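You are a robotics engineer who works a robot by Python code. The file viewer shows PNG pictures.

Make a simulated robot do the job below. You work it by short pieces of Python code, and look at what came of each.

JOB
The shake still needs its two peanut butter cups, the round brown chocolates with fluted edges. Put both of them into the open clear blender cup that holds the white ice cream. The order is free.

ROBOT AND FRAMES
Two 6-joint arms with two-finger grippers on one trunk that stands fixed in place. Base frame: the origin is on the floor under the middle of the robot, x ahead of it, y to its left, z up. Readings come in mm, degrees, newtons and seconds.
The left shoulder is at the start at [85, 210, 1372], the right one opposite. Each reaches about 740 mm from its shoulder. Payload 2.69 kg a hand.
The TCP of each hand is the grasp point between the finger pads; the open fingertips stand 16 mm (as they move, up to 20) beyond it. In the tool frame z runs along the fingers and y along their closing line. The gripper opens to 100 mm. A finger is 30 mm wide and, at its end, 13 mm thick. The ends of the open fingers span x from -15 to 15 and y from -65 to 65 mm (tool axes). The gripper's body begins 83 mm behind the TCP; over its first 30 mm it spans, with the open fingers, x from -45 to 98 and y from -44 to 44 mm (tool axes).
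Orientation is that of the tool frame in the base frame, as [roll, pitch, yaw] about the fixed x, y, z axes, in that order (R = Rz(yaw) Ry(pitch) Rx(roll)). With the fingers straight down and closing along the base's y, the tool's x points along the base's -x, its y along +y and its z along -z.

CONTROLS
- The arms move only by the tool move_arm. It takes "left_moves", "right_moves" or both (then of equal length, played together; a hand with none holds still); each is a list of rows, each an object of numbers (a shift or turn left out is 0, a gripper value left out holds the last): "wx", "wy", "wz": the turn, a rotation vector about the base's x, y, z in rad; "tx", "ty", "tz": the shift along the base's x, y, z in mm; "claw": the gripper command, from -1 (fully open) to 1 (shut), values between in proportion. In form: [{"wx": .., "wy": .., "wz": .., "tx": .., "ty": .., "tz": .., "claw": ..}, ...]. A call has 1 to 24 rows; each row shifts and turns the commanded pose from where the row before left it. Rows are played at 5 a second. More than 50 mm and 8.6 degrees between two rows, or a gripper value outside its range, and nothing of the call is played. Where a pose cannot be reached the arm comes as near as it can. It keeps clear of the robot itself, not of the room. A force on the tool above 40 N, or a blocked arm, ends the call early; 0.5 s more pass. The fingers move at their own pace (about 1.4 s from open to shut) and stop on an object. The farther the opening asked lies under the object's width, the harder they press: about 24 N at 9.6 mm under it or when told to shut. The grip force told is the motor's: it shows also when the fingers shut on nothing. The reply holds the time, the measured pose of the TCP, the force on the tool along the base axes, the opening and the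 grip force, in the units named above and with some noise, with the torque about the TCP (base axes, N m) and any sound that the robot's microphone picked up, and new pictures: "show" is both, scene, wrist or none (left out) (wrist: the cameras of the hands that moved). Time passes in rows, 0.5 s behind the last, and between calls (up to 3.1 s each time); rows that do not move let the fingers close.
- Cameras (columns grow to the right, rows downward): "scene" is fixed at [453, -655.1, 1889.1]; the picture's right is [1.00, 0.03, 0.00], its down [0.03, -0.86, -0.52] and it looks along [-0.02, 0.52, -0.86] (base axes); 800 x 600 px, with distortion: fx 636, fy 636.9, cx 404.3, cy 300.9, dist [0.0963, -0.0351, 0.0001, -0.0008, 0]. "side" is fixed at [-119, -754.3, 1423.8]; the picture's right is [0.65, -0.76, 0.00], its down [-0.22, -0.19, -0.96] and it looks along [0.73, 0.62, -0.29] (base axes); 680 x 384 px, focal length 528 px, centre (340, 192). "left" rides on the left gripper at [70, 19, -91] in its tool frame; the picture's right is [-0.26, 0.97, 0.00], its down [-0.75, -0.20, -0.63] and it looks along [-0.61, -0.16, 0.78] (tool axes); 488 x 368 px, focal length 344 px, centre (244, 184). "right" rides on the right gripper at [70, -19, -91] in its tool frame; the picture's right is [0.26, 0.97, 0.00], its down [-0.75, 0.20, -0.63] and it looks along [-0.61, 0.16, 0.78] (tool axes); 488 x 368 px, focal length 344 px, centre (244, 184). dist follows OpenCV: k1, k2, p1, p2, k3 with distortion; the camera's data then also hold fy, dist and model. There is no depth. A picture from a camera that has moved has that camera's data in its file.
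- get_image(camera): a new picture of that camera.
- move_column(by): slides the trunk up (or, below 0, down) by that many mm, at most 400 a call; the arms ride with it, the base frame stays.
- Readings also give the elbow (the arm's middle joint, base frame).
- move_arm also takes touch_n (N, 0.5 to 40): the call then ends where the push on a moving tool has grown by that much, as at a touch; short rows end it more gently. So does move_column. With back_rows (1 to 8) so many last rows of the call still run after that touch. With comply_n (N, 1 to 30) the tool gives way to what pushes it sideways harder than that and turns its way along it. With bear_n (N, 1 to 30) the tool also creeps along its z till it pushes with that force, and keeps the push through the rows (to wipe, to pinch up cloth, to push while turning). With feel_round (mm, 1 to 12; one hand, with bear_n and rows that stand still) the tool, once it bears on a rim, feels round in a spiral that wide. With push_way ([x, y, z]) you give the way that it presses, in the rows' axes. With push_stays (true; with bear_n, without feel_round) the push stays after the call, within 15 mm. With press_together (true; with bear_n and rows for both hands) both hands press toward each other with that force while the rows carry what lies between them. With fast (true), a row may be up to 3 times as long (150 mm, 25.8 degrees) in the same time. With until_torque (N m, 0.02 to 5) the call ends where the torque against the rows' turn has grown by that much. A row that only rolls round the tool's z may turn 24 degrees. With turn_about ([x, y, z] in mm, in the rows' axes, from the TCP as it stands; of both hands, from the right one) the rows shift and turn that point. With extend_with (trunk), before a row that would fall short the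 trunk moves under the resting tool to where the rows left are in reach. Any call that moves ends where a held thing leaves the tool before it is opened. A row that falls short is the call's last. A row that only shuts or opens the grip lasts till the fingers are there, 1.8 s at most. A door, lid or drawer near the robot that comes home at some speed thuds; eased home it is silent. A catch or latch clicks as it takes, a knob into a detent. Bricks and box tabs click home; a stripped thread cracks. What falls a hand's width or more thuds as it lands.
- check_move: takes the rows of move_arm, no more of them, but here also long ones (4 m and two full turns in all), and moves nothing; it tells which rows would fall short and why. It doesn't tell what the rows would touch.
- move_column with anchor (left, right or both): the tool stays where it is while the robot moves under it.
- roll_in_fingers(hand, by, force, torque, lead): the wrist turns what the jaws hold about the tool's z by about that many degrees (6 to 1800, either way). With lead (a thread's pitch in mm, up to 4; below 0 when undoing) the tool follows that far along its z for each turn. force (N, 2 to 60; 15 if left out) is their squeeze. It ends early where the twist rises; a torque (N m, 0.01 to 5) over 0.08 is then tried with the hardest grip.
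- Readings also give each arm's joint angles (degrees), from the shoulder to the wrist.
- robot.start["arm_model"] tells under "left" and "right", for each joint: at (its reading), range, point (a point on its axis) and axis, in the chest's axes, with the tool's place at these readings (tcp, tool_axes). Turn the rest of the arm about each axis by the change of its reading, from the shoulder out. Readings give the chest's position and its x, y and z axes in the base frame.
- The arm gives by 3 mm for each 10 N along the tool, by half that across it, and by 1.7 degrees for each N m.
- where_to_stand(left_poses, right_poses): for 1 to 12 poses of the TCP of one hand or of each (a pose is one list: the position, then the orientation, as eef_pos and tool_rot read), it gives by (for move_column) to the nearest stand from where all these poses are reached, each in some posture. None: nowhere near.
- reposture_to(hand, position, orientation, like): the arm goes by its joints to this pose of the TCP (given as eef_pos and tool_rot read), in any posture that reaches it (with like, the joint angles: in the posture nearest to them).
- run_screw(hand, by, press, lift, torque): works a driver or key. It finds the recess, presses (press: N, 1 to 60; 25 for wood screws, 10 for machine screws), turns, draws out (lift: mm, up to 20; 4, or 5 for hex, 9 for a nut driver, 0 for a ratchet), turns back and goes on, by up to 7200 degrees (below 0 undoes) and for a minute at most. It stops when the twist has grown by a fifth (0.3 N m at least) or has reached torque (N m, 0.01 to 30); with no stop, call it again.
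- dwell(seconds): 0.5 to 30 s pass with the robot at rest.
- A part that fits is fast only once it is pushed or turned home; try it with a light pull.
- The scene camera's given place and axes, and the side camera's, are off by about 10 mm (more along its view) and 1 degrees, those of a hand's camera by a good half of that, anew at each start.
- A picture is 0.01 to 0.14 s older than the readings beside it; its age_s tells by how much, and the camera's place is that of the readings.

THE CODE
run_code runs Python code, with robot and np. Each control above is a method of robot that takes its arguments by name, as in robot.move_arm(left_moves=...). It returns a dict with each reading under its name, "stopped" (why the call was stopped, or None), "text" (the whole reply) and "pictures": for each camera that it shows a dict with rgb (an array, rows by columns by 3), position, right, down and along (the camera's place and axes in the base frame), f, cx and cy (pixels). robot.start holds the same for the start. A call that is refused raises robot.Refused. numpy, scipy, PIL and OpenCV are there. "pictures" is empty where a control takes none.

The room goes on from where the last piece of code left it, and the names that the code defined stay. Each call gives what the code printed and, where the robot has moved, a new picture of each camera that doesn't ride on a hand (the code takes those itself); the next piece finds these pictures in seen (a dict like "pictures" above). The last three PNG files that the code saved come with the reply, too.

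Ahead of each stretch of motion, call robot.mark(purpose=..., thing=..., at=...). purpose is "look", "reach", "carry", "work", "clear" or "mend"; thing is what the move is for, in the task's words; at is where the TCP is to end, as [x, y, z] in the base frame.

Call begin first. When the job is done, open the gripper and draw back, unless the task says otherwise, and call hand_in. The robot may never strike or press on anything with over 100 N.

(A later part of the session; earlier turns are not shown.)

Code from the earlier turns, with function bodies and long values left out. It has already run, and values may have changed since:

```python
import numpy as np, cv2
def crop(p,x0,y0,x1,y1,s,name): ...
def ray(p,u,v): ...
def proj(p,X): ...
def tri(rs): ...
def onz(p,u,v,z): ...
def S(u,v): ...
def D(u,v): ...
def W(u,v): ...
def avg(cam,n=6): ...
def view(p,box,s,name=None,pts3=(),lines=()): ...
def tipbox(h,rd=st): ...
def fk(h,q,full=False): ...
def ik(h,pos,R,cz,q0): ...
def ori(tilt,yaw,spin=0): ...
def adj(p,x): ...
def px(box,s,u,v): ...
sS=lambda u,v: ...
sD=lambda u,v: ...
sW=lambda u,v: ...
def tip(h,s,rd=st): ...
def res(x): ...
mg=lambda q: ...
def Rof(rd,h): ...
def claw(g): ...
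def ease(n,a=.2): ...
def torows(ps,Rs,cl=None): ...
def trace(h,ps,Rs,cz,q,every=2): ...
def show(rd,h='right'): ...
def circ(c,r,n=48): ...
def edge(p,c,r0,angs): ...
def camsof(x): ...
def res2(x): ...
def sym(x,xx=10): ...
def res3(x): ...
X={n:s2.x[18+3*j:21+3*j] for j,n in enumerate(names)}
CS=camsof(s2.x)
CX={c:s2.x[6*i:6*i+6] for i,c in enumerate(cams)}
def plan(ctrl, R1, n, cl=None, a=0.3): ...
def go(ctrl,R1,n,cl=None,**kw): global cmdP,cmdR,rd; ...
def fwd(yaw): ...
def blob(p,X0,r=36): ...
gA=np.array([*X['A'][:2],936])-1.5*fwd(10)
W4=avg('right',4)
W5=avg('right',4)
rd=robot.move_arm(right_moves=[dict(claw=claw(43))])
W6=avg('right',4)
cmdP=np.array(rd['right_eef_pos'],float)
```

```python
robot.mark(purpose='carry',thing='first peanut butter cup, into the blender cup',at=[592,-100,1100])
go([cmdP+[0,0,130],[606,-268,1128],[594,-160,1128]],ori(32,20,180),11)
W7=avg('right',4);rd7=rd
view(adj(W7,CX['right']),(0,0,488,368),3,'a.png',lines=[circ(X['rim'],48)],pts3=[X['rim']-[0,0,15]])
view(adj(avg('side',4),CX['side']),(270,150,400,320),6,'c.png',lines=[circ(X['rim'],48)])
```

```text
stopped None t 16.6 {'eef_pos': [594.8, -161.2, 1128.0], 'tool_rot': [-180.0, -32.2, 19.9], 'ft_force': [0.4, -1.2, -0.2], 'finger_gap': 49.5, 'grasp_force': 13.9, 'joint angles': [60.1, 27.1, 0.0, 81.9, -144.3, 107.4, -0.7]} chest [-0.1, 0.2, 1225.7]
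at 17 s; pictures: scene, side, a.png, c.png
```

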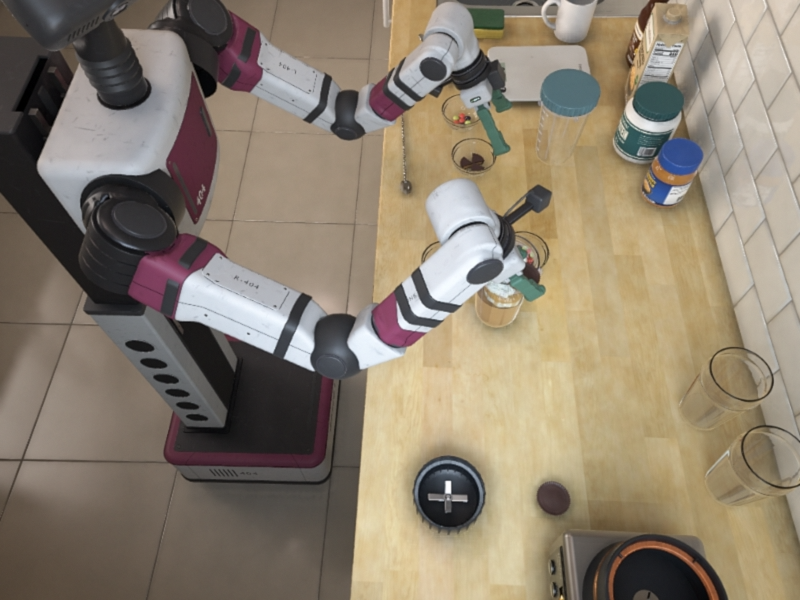

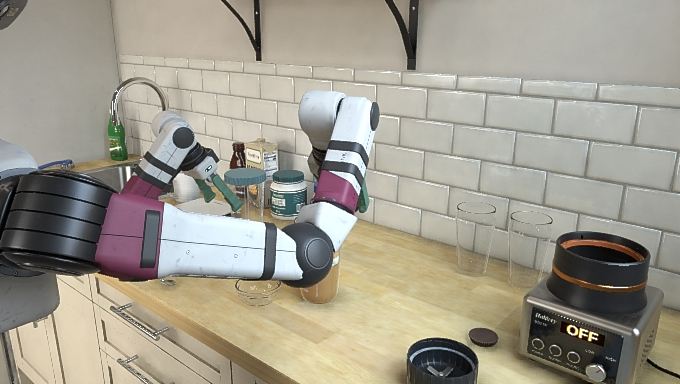

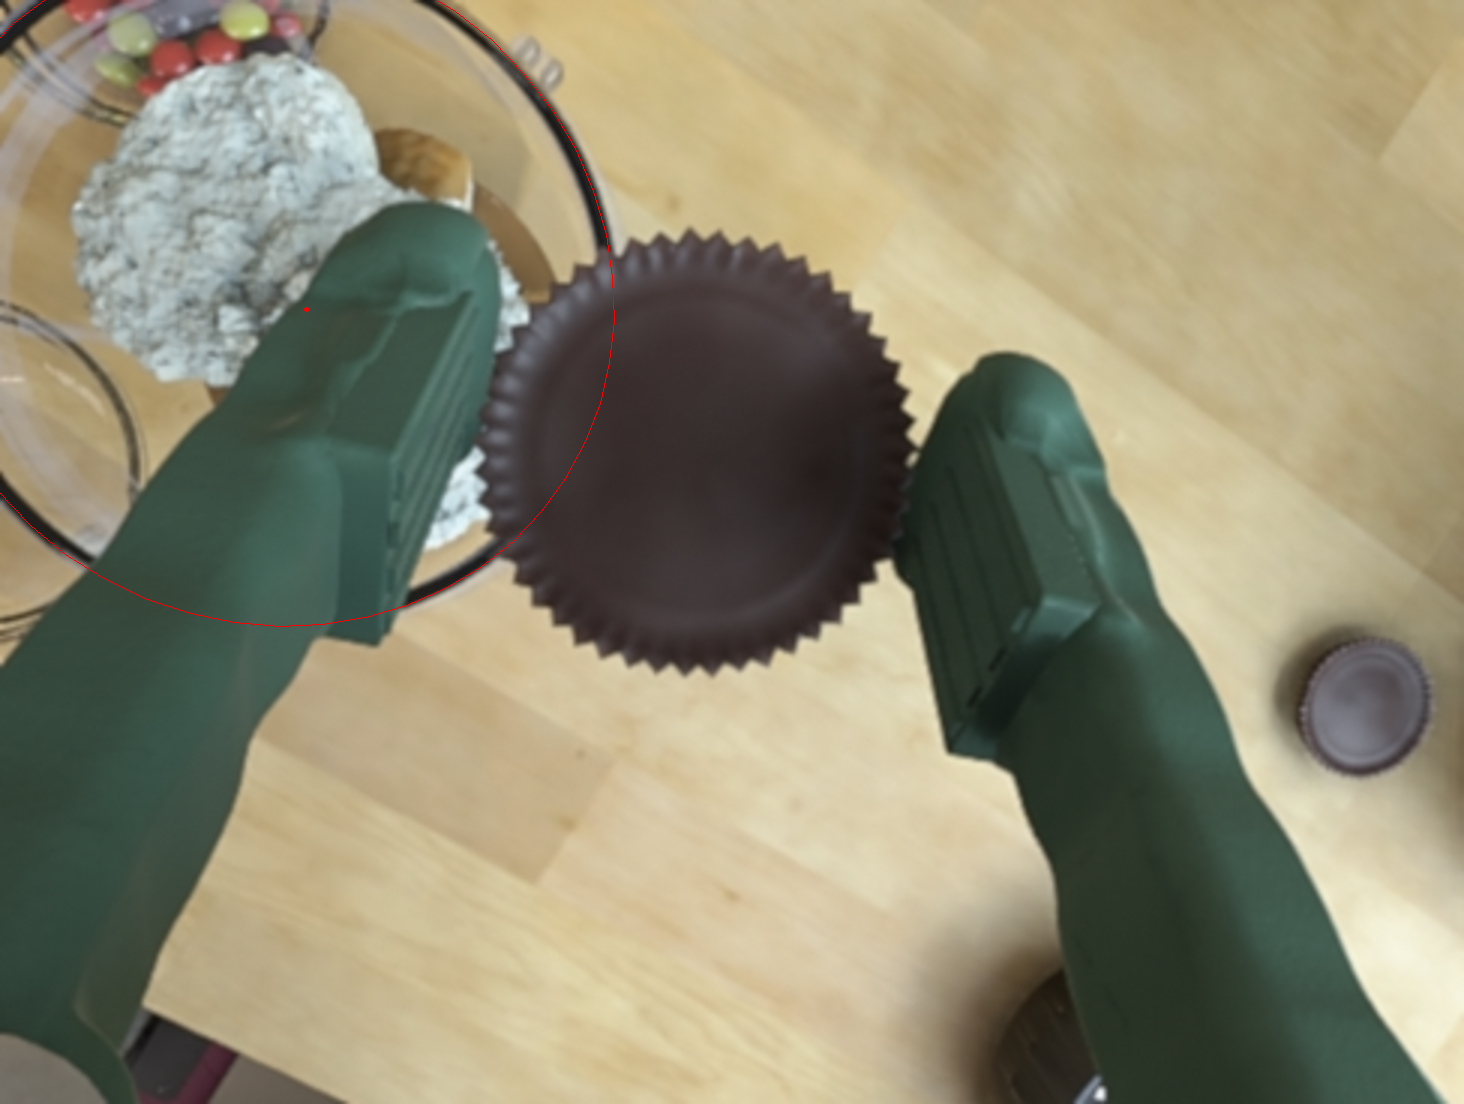

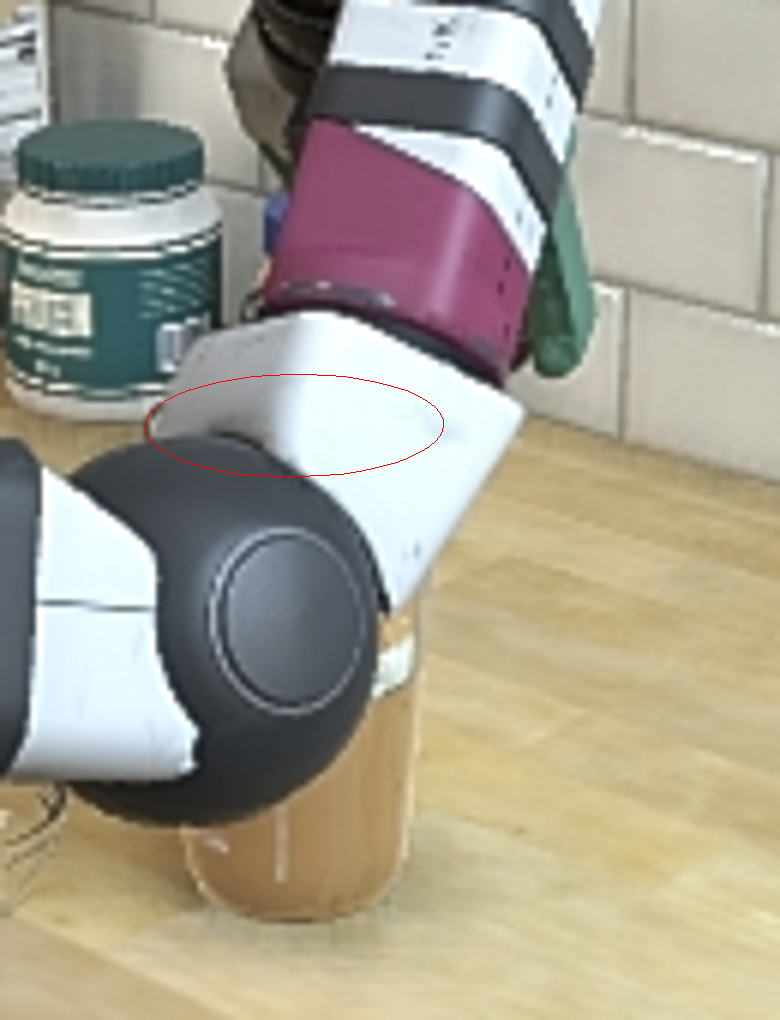

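```python
tg1=np.array([*X['rim'][:2],1098.5])+[13,0,0]-3*fwd(20)
robot.mark(purpose='carry',thing='first peanut butter cup, into the blender cup',at=tg1.round(0).tolist())
go([tg1+[0,-8,30],tg1+[0,0,26],tg1],ori(32,20,180),7)
W8=avg('right',4);rd8=rd
view(adj(W8,CX['right']),(0,0,488,368),3,'a.png',lines=[circ(X['rim'],48)])
view(adj(avg('scene',4),CX['scene']),(450,200,570,335),7,'c.png',lines=[circ(X['rim'],48)])
```

```text
stopped None t 18.4 {'eef_pos': [595.9, -103.5, 1098.0], 'tool_rot': [-180.0, -32.2, 19.9], 'ft_force': [0.3, -0.2, 0.1], 'finger_gap': 49.5, 'grasp_force': 13.4, 'joint angles': [58.6, 16.6, 0.0, 83.1, -154.3, 106.3, 0.5]} chest [-0.0, 0.4, 1225.7]
at 18 s; pictures: scene, side, a.png, c.png
```

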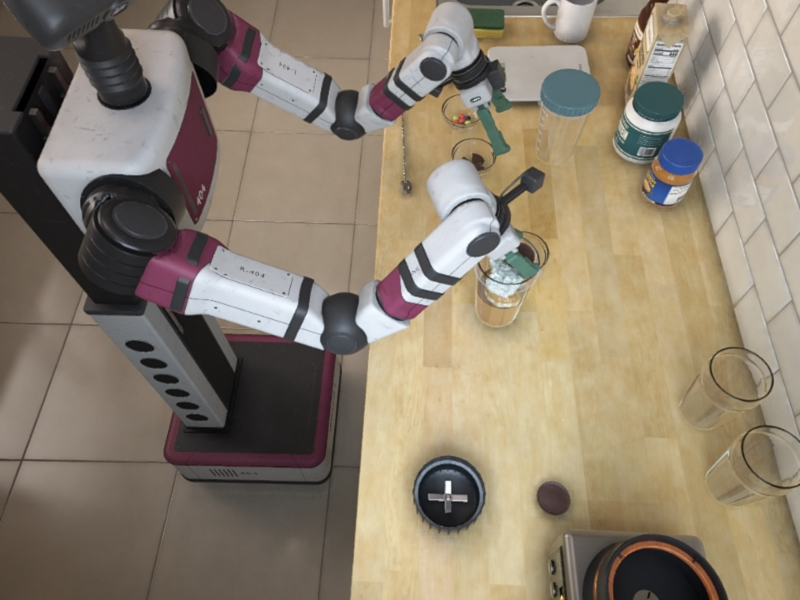

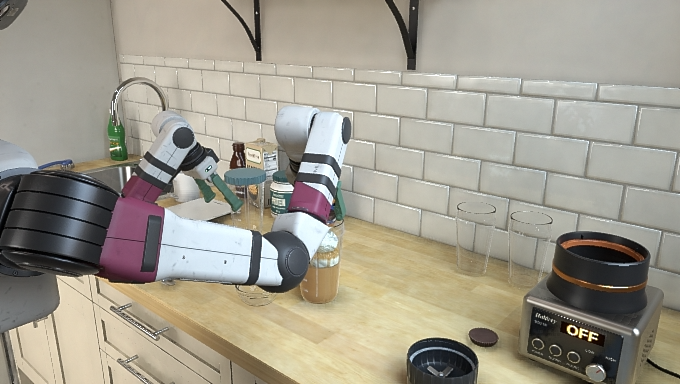

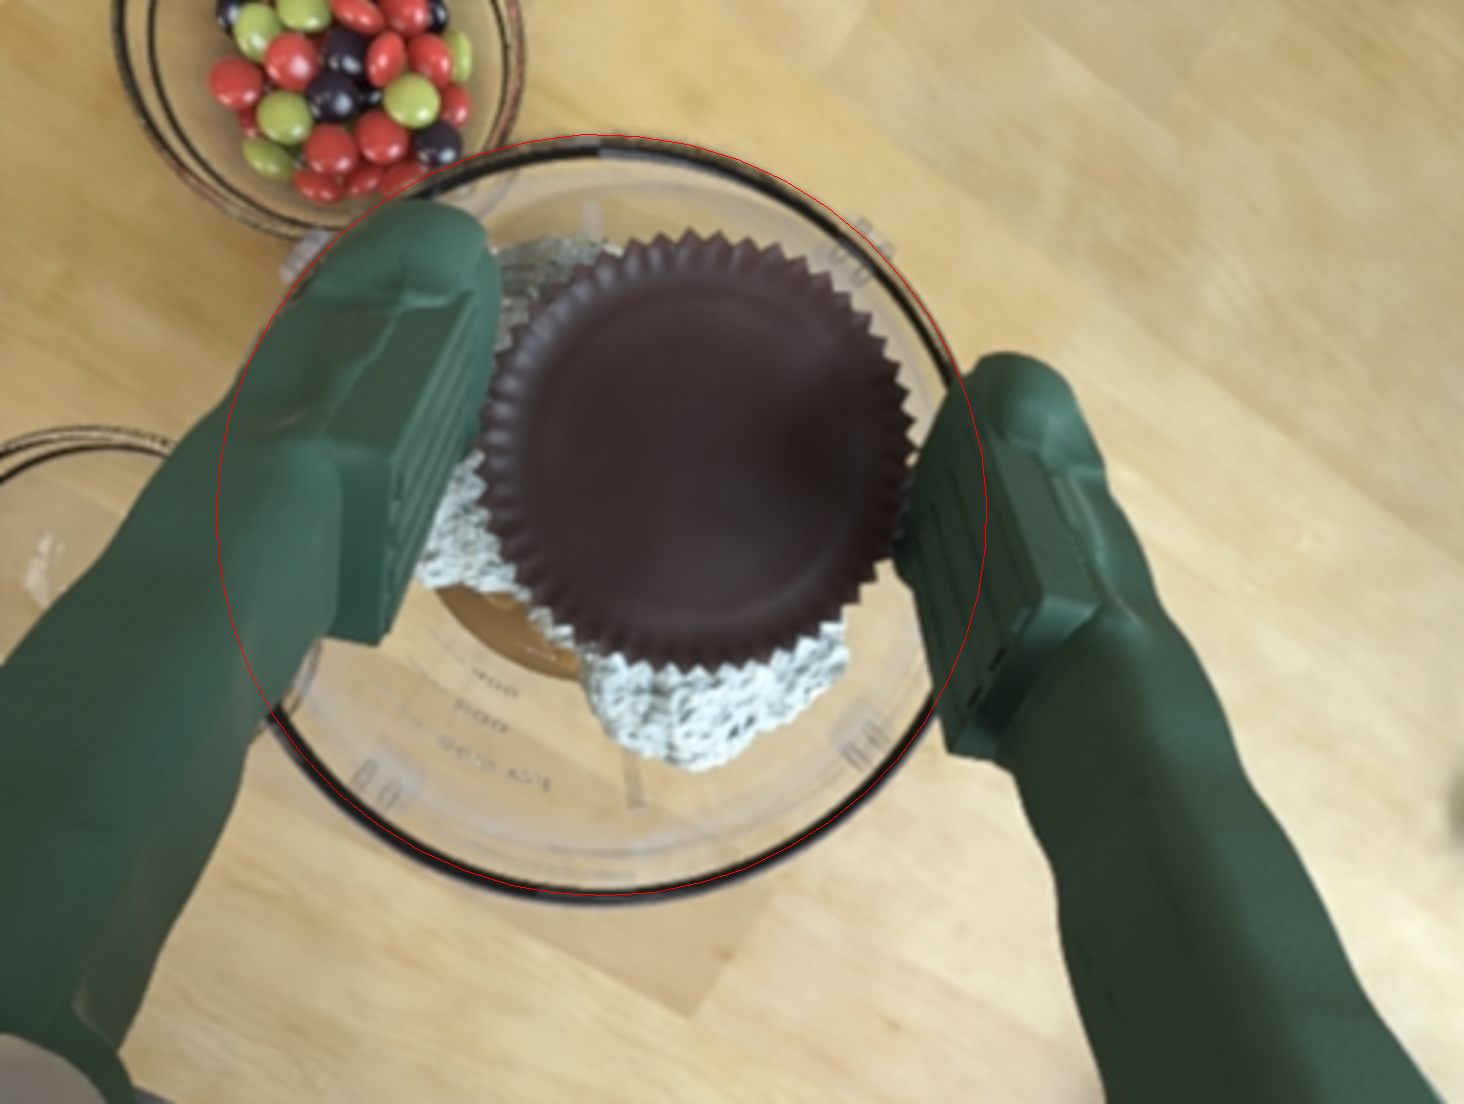

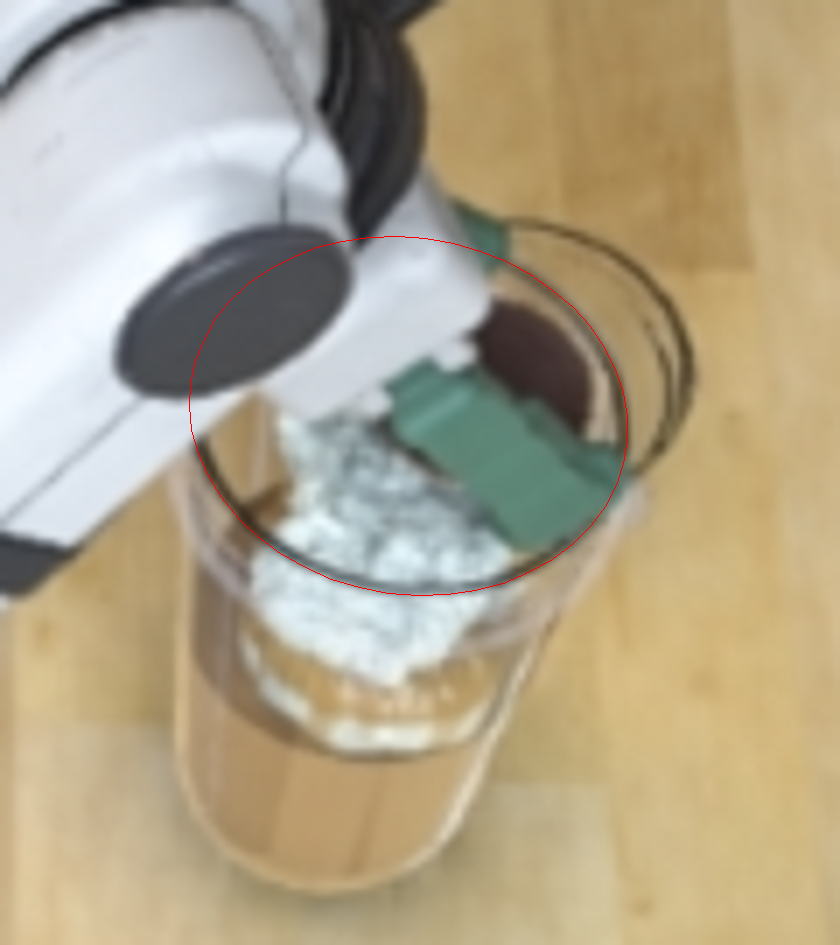

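```python
robot.mark(purpose='clear',thing='first peanut butter cup',at=tg1.round(0).tolist())
rd=robot.move_arm(right_moves=[dict(claw=claw(56))]);show(rd);print([l for l in rd['text'].split('\n') if 'sound' in l or 'heard' in l])
W9=avg('right',4)
view(adj(W9,CX['right']),(0,0,488,368),3,'a.png',lines=[circ(X['rim'],48)])
view(adj(avg('side',4),CX['side']),(280,180,370,315),7,'c.png',lines=[circ(X['rim'],48)])
print('B from W7',onz(adj(W7,CX['right']),*sW(1366,707),922.4),'from W1',onz(CS['W1'],*sW(1112,267),922.4))
gB=np.array([654.5,-423.3,933.3])-3*fwd(-15)
ps,Rs,rows=plan([cmdP+[0,0,65],[600,-200,1160],gB+[-25,15,190],gB+[-5,1.5,45]],ori(32,-15,180),15)
trace('right',ps,Rs,1226,rd['right_joint angles'],1);print(ik('right',gB,ori(32,-15,180),1226,rd['right_joint angles']))
```

```text
stopped None t 19.1 {'eef_pos': [595.5, -103.5, 1097.6], 'tool_rot': [-180.0, -32.2, 19.9], 'ft_force': [-0.2, 0.2, 0.4], 'finger_gap': 55.7, 'grasp_force': 0.0, 'joint angles': [58.5, 16.6, 0.0, 83.2, -154.3, 106.4, 0.5]} chest [-0.1, 0.3, 1225.7]
[]
B from W7 [ 654.81175127 -423.32162353  922.4       ] from W1 [ 654.68927445 -423.8632357   922.4       ]
0 [ 595. -103. 1098.] [  58.   17.    0.   83. -154.  107.    0.] 0.0 elbow [ 346. -244. 1112.]
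1 [ 595. -103. 1103.] [  59.   17.    0.   83. -154.  107.    1.] 0.0 elbow [ 347. -244. 1115.]
2 [ 595. -107. 1116.] [  61.   18.    0.   83. -154.  109.    2.] 0.0 elbow [ 351. -245. 1125.]
3 [ 596. -121. 1132.] [  63.   20.    0.   83. -152.  110.    4.] 0.0 elbow [ 355. -255. 1137.]
4 [ 599. -150. 1142.] [  63.   25.    0.   82. -150.  110.    5.] 0.0 elbow [ 354. -276. 1147.]
5 [ 603. -190. 1143.] [  62.   30.    0.   81. -147.  109.    5.] 0.0 elbow [ 347. -302. 1152.]
6 [ 607. -229. 1138.] [  60.   35.    0.   79. -145.  106.    5.] 0.0 elbow [ 338. -325. 1154.]
7 [ 612. -267. 1128.] [  58.   39.    0.   76. -143.  103.    4.] 0.0 elbow [ 328. -345. 1154.]
8 [ 617. -304. 1114.] [  56.   42.    0.   72. -142.   98.    3.] 0.0 elbow [ 318. -361. 1154.]
9 [ 623. -339. 1096.] [  54.   44.    0.   67. -142.   93.    2.] 0.0 elbow [ 310. -373. 1152.]
10 [ 629. -371. 1072.] [  53.   46.    0.   62. -142.   88.    0.] 0.0 elbow [ 303. -379. 1148.]
11 [ 636. -397. 1043.] [  52.   46.    0.   55. -143.   81.   -1.] 0.0 elbow [ 300. -381. 1144.]
12 [ 641. -412. 1016.] [  51.   45.    0.   50. -145.   76.   -1.] 0.0 elbow [ 300. -378. 1138.]
13 [ 644. -418.  996.] [  51.   43.    0.   46. -146.   72.   -1.] 0.0 elbow [ 302. -374. 1134.]
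14 [ 646. -421.  983.] [  51.   43.    0.   43. -147.   69.   -1.] 0.0 elbow [ 303. -370. 1132.]
15 [ 647. -421.  978.] [  51.   42.    0.   42. -147.   69.   -1.] 0.0 elbow [ 304. -369. 1131.]
(array([  51.39848404,   39.26983805,    0.        ,   31.04223676, -147.29922374,   58.51576259,   -5.37237116]), np.float64(4.626539844884112e-13))
at 19 s; pictures: scene, side, a.png, c.png
```

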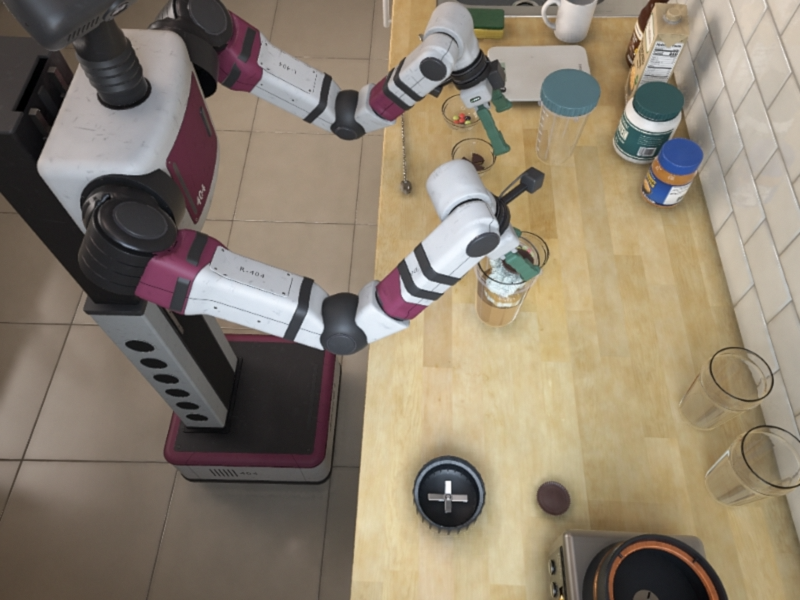

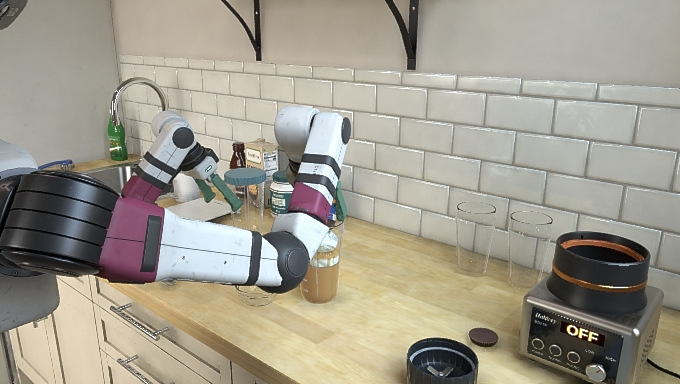

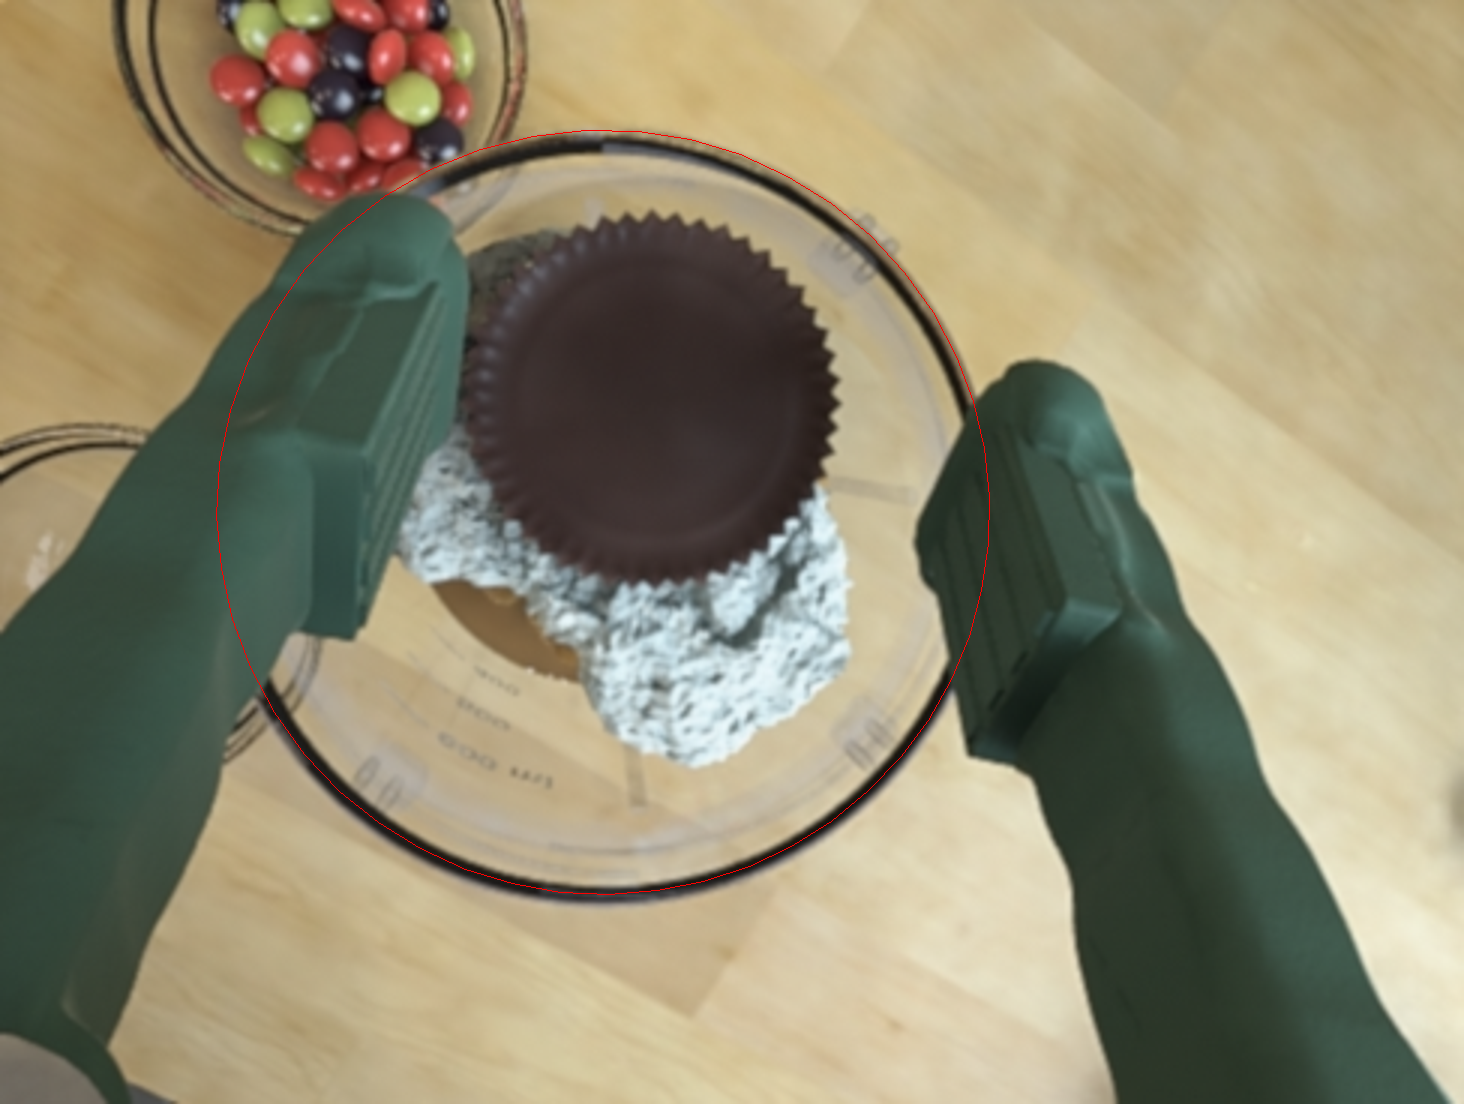

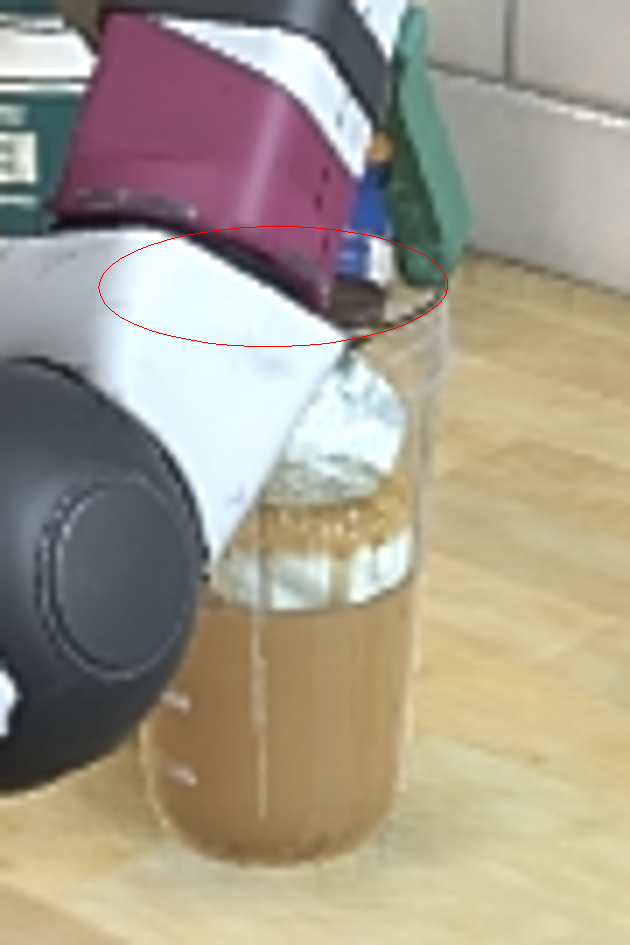

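```python
robot.mark(purpose='reach',thing='second peanut butter cup',at=gB.round(0).tolist())
go([cmdP+[0,0,65],[600,-200,1160],gB+[-25,15,190],gB+[-3,1,30]],ori(32,-15,180),15,{4:claw(66)})
W10=avg('right',4);rd10=rd
X['B']=np.array([654.7,-423.5,922.4])
view(adj(W10,CX['right']),(0,0,488,368),3,'a.png',lines=[circ(X['B'],25)],pts3=[X['B']])
D10=adj(avg('side',4),CX['side']);S10=adj(avg('scene',4),CX['scene'])
view(D10,(280,190,360,315),8,'b.png',lines=[circ(X['rim'],48)])
view(S10,(460,220,560,335),8,'c.png',lines=[circ(X['rim'],48)])
```

```text
stopped None t 22.6 {'eef_pos': [650.5, -422.4, 963.0], 'tool_rot': [-180.0, -31.6, -14.9], 'ft_force': [-0.1, -0.1, 0.5], 'finger_gap': 65.4, 'grasp_force': 0.1, 'joint angles': [51.3, 41.2, 0.0, 38.0, -147.5, 65.4, -2.8]} chest [-0.1, 0.2, 1225.7]
at 23 s; pictures: scene, side, a.png, b.png, c.png
```

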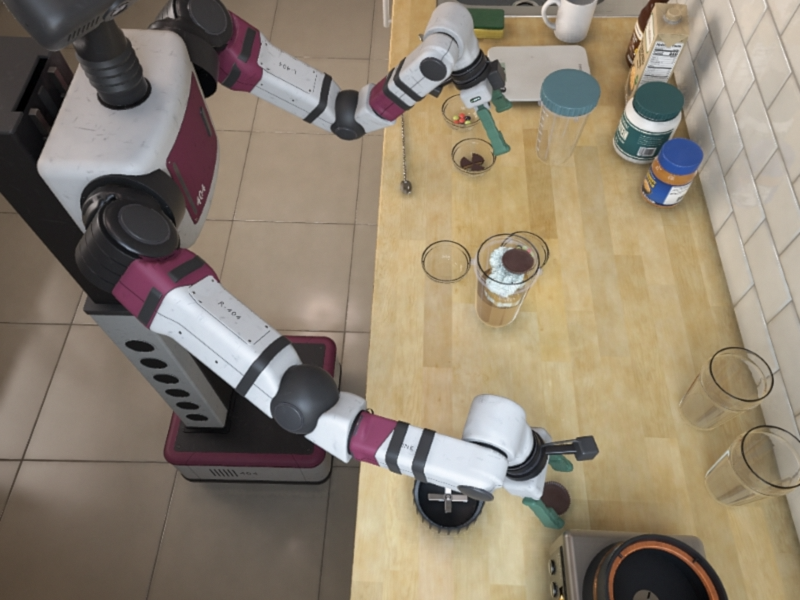

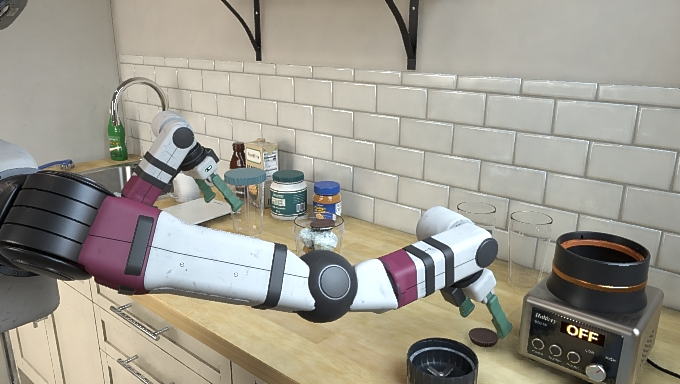

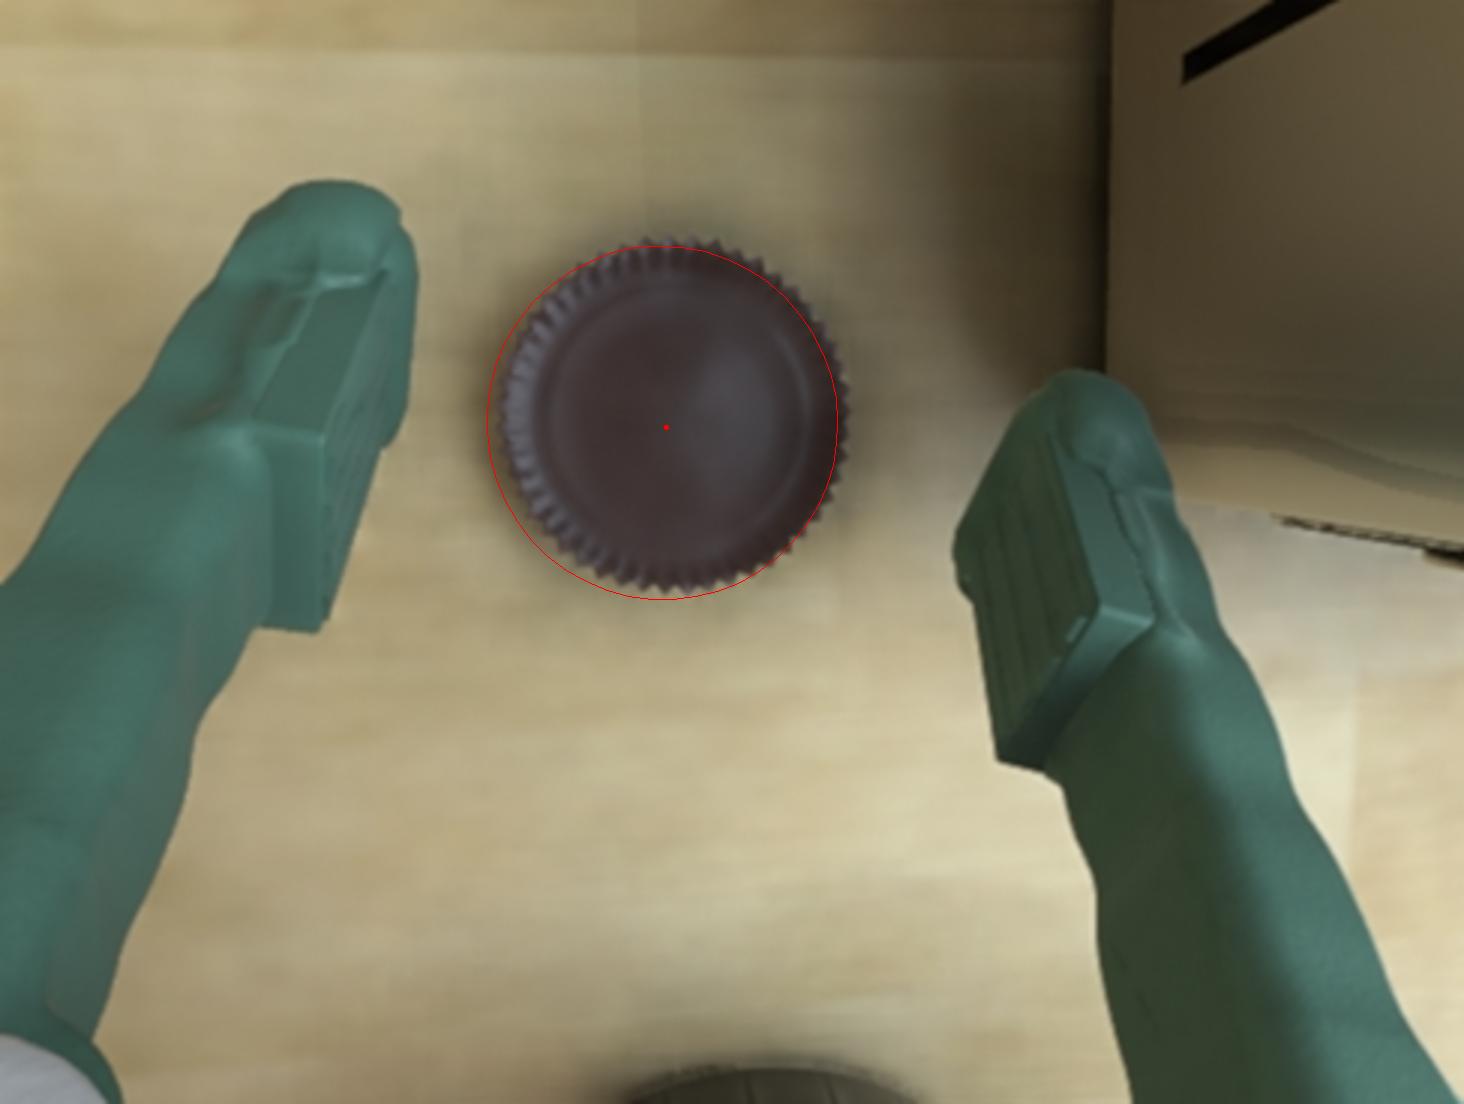

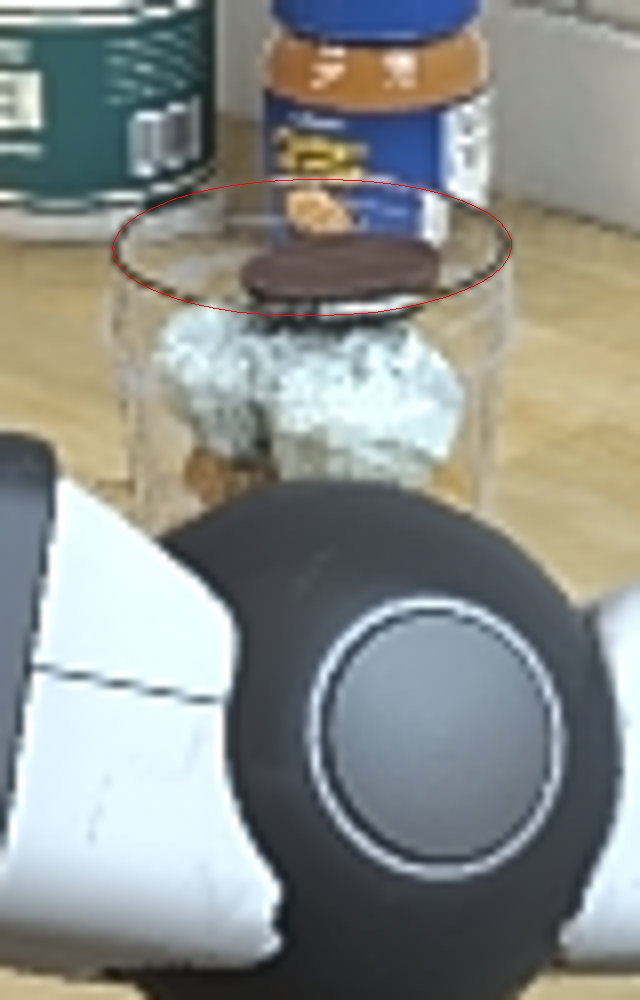

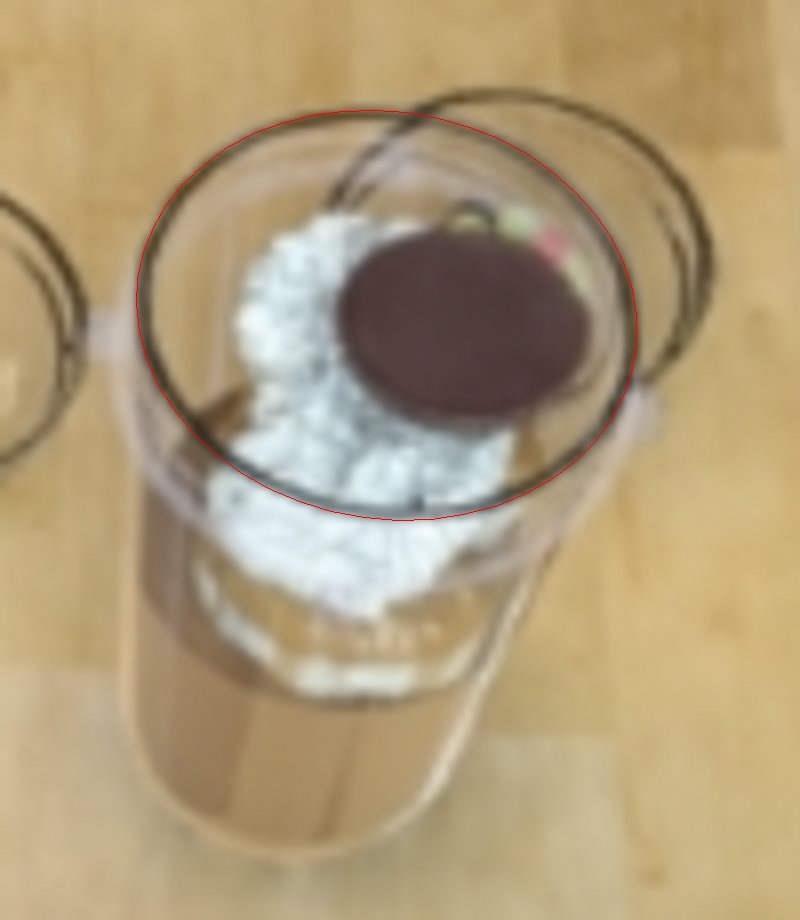

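```python
c1=tri([ray(S10,*px((460,220),8,464,326)),ray(D10,*px((280,190),8,341,268)),ray(adj(W9,CX['right']),*sW(652,399))]);print('first now',c1)
X['B']=(onz(adj(W10,CX['right']),*sW(678,420),922.4)*2+X['B'])/3;print(X['B'])
gB=np.array([*X['B'][:2],933.2])-3*fwd(-15)
robot.mark(purpose='reach',thing='second peanut butter cup',at=gB.round(0).tolist())
go([gB],ori(32,-15,180),4)
W11=adj(avg('right',3),CX['right'])
def blobh(p):
    im=p['rgb'].astype(int);k=((im[...,0]>im[...,1]+2)&(im[...,2]>im[...,1]-6)&(im[...,1]<130)).astype(np.uint8)
    k=cv2.morphologyEx(k,cv2.MORPH_CLOSE,np.ones((7,7)))
    c=max(cv2.findContours(k,cv2.RETR_EXTERNAL,cv2.CHAIN_APPROX_NONE)[0],key=cv2.contourArea);return cv2.minEnclosingCircle(c)
(u,v),r_=blobh(W11);print(u,v,r_,'before',blobh(W5))
if rd['stopped'] is None and np.hypot(u-230.5,v-150)<10 and abs(r_-74)<6 and abs(rd['right_ft_force'][2])<3:
    rd=robot.move_arm(right_moves=[dict(claw=claw(43))]);show(rd)
W12=adj(avg('right',3),CX['right'])
view(W12,(0,0,488,368),3,'a.png',lines=[circ(X['B'],25)],pts3=[X['B']])
```

```text
first now (array([ 601.3,  -96.9, 1063.6]), [0.6, 0.5, 0.3])
[ 655.34473133 -424.615485    922.4       ]
stopped None t 23.7 {'eef_pos': [653.6, -424.3, 934.8], 'tool_rot': [-179.9, -31.8, -14.8], 'ft_force': [0.4, 0.3, -0.1], 'finger_gap': 65.4, 'grasp_force': 0.0, 'joint angles': [52.9, 39.3, 0.0, 28.1, -147.1, 57.6, -6.8]} chest [0.1, 0.2, 1225.7]
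225.27976989746094 152.45680236816406 73.91410064697266 before ((228.71780395507812, 147.8056182861328), 74.30423736572266)
stopped None t 24.7 {'eef_pos': [653.6, -424.3, 934.6], 'tool_rot': [180.0, -31.7, -14.8], 'ft_force': [-1.0, 0.6, -1.4], 'finger_gap': 49.8, 'grasp_force': 14.3, 'joint angles': [53.0, 39.3, 0.0, 27.9, -147.1, 57.5, -6.9]} chest [-0.1, 0.2, 1225.7]
at 25 s; pictures: scene, side, a.png
```

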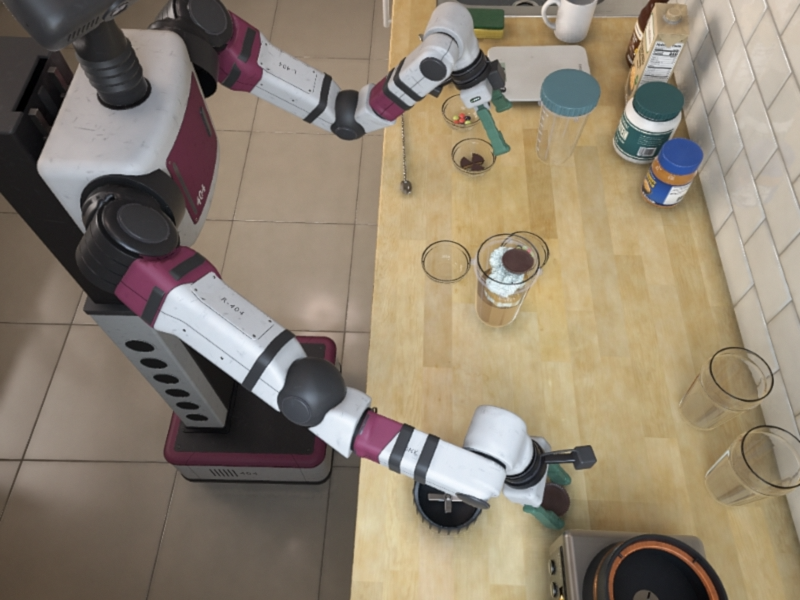

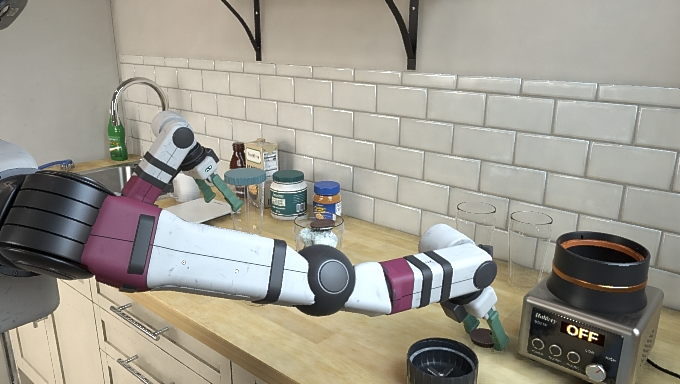

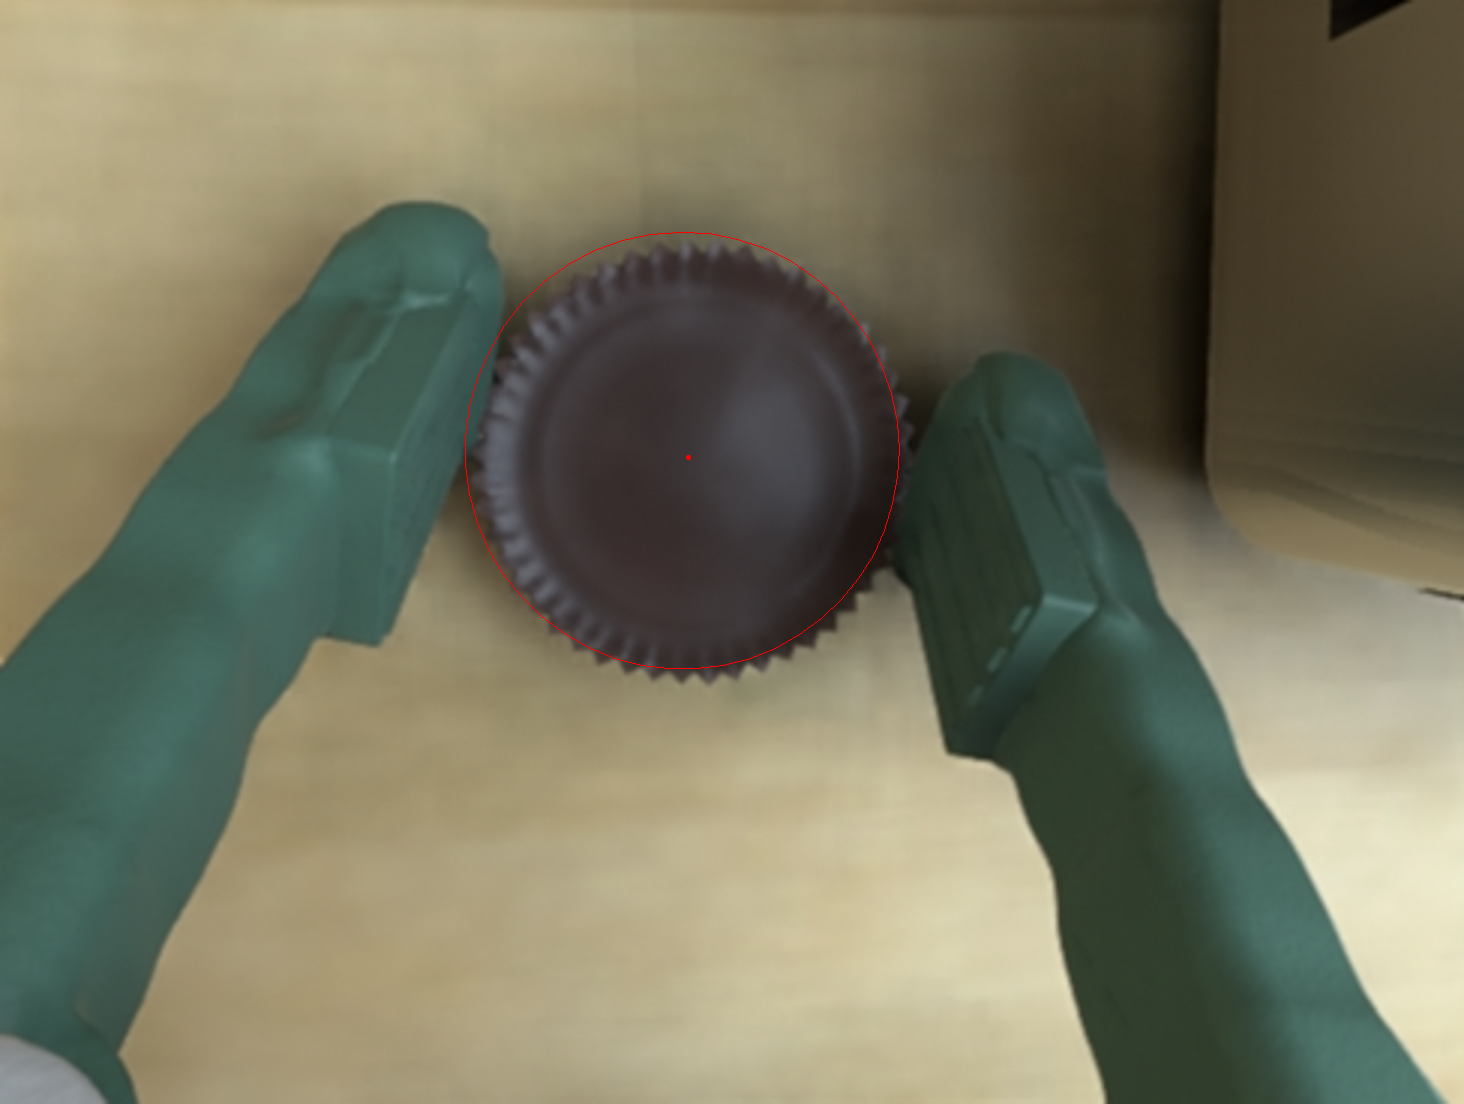

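```python
tg2=np.array([584.3,-102.4,1099.])-17.5*fwd(20)
robot.mark(purpose='carry',thing='second peanut butter cup, into the blender cup',at=tg2.round(0).tolist())
ctrl=[cmdP+[-10,5,150],[610,-350,1150],tg2+[8,-50,50],tg2+[0,2,62],tg2]
ps,Rs,rows=plan(ctrl,ori(35,22,180),18)
q=trace('right',ps,Rs,1226,rd['right_joint angles'],1)
go(ctrl,ori(35,22,180),18)
W13=adj(avg('right',4),CX['right'])
view(W13,(0,0,488,368),3,'a.png',lines=[circ(X['rim'],48)])
```

```text
0 [ 652. -424.  933.] [  52.   39.    0.   30. -147.   58.   -6.] 0.0 elbow [ 312. -356. 1129.]
1 [ 652. -424.  937.] [  52.   40.    0.   31. -147.   59.   -6.] 0.0 elbow [ 311. -357. 1129.]
2 [ 651. -423.  947.] [  51.   40.    0.   34. -146.   61.   -6.] 0.0 elbow [ 308. -361. 1129.]
3 [ 650. -422.  964.] [  51.   42.    0.   38. -145.   65.   -6.] 0.0 elbow [ 305. -366. 1130.]
4 [ 647. -418.  987.] [  51.   43.    0.   43. -144.   69.   -6.] 0.0 elbow [ 302. -372. 1134.]
5 [ 643. -409. 1017.] [  51.   45.    0.   49. -142.   75.   -5.] 0.0 elbow [ 300. -379. 1139.]
6 [ 636. -393. 1049.] [  51.   46.    0.   56. -140.   81.   -4.] 0.0 elbow [ 298. -383. 1144.]
7 [ 628. -369. 1077.] [  52.   47.    0.   62. -139.   87.   -3.] 0.0 elbow [ 299. -384. 1148.]
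8 [ 619. -341. 1099.] [  53.   46.    0.   69. -138.   92.   -1.] 0.0 elbow [ 303. -381. 1150.]
9 [ 610. -309. 1116.] [  54.   44.    0.   74. -138.   97.    2.] 0.0 elbow [ 309. -373. 1150.]
10 [ 602. -275. 1128.] [  55.   42.    0.   79. -138.  101.    4.] 0.0 elbow [ 317. -361. 1149.]
11 [ 594. -240. 1136.] [  57.   38.    0.   84. -140.  105.    5.] 0.0 elbow [ 325. -345. 1146.]
12 [ 586. -204. 1142.] [  58.   34.    0.   87. -141.  108.    6.] 0.0 elbow [ 334. -325. 1141.]
13 [ 579. -168. 1143.] [  59.   29.    0.   90. -144.  110.    7.] 0.0 elbow [ 341. -301. 1135.]
14 [ 573. -138. 1139.] [  59.   24.    0.   92. -147.  112.    6.] 0.0 elbow [ 345. -280. 1127.]
15 [ 569. -117. 1128.] [  58.   21.    0.   93. -149.  112.    5.] 0.0 elbow [ 343. -264. 1115.]
16 [ 568. -109. 1113.] [  55.   19.    0.   94. -150.  110.    4.] 0.0 elbow [ 338. -259. 1102.]
17 [ 568. -108. 1102.] [  54.   18.    0.   94. -151.  109.    2.] 0.0 elbow [ 334. -259. 1095.]
18 [ 568. -108. 1099.] [  53.   18.    0.   94. -151.  109.    2.] 0.0 elbow [ 332. -259. 1092.]
stopped None t 28.7 {'eef_pos': [569.6, -109.1, 1098.3], 'tool_rot': [179.8, -34.9, 22.1], 'ft_force': [-0.7, 0.5, -0.7], 'finger_gap': 49.8, 'grasp_force': 14.0, 'joint angles': [53.6, 18.2, 0.0, 93.9, -150.9, 108.6, 1.7]} chest [-0.1, 0.3, 1225.7]
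at 29 s; pictures: scene, side, a.png
```

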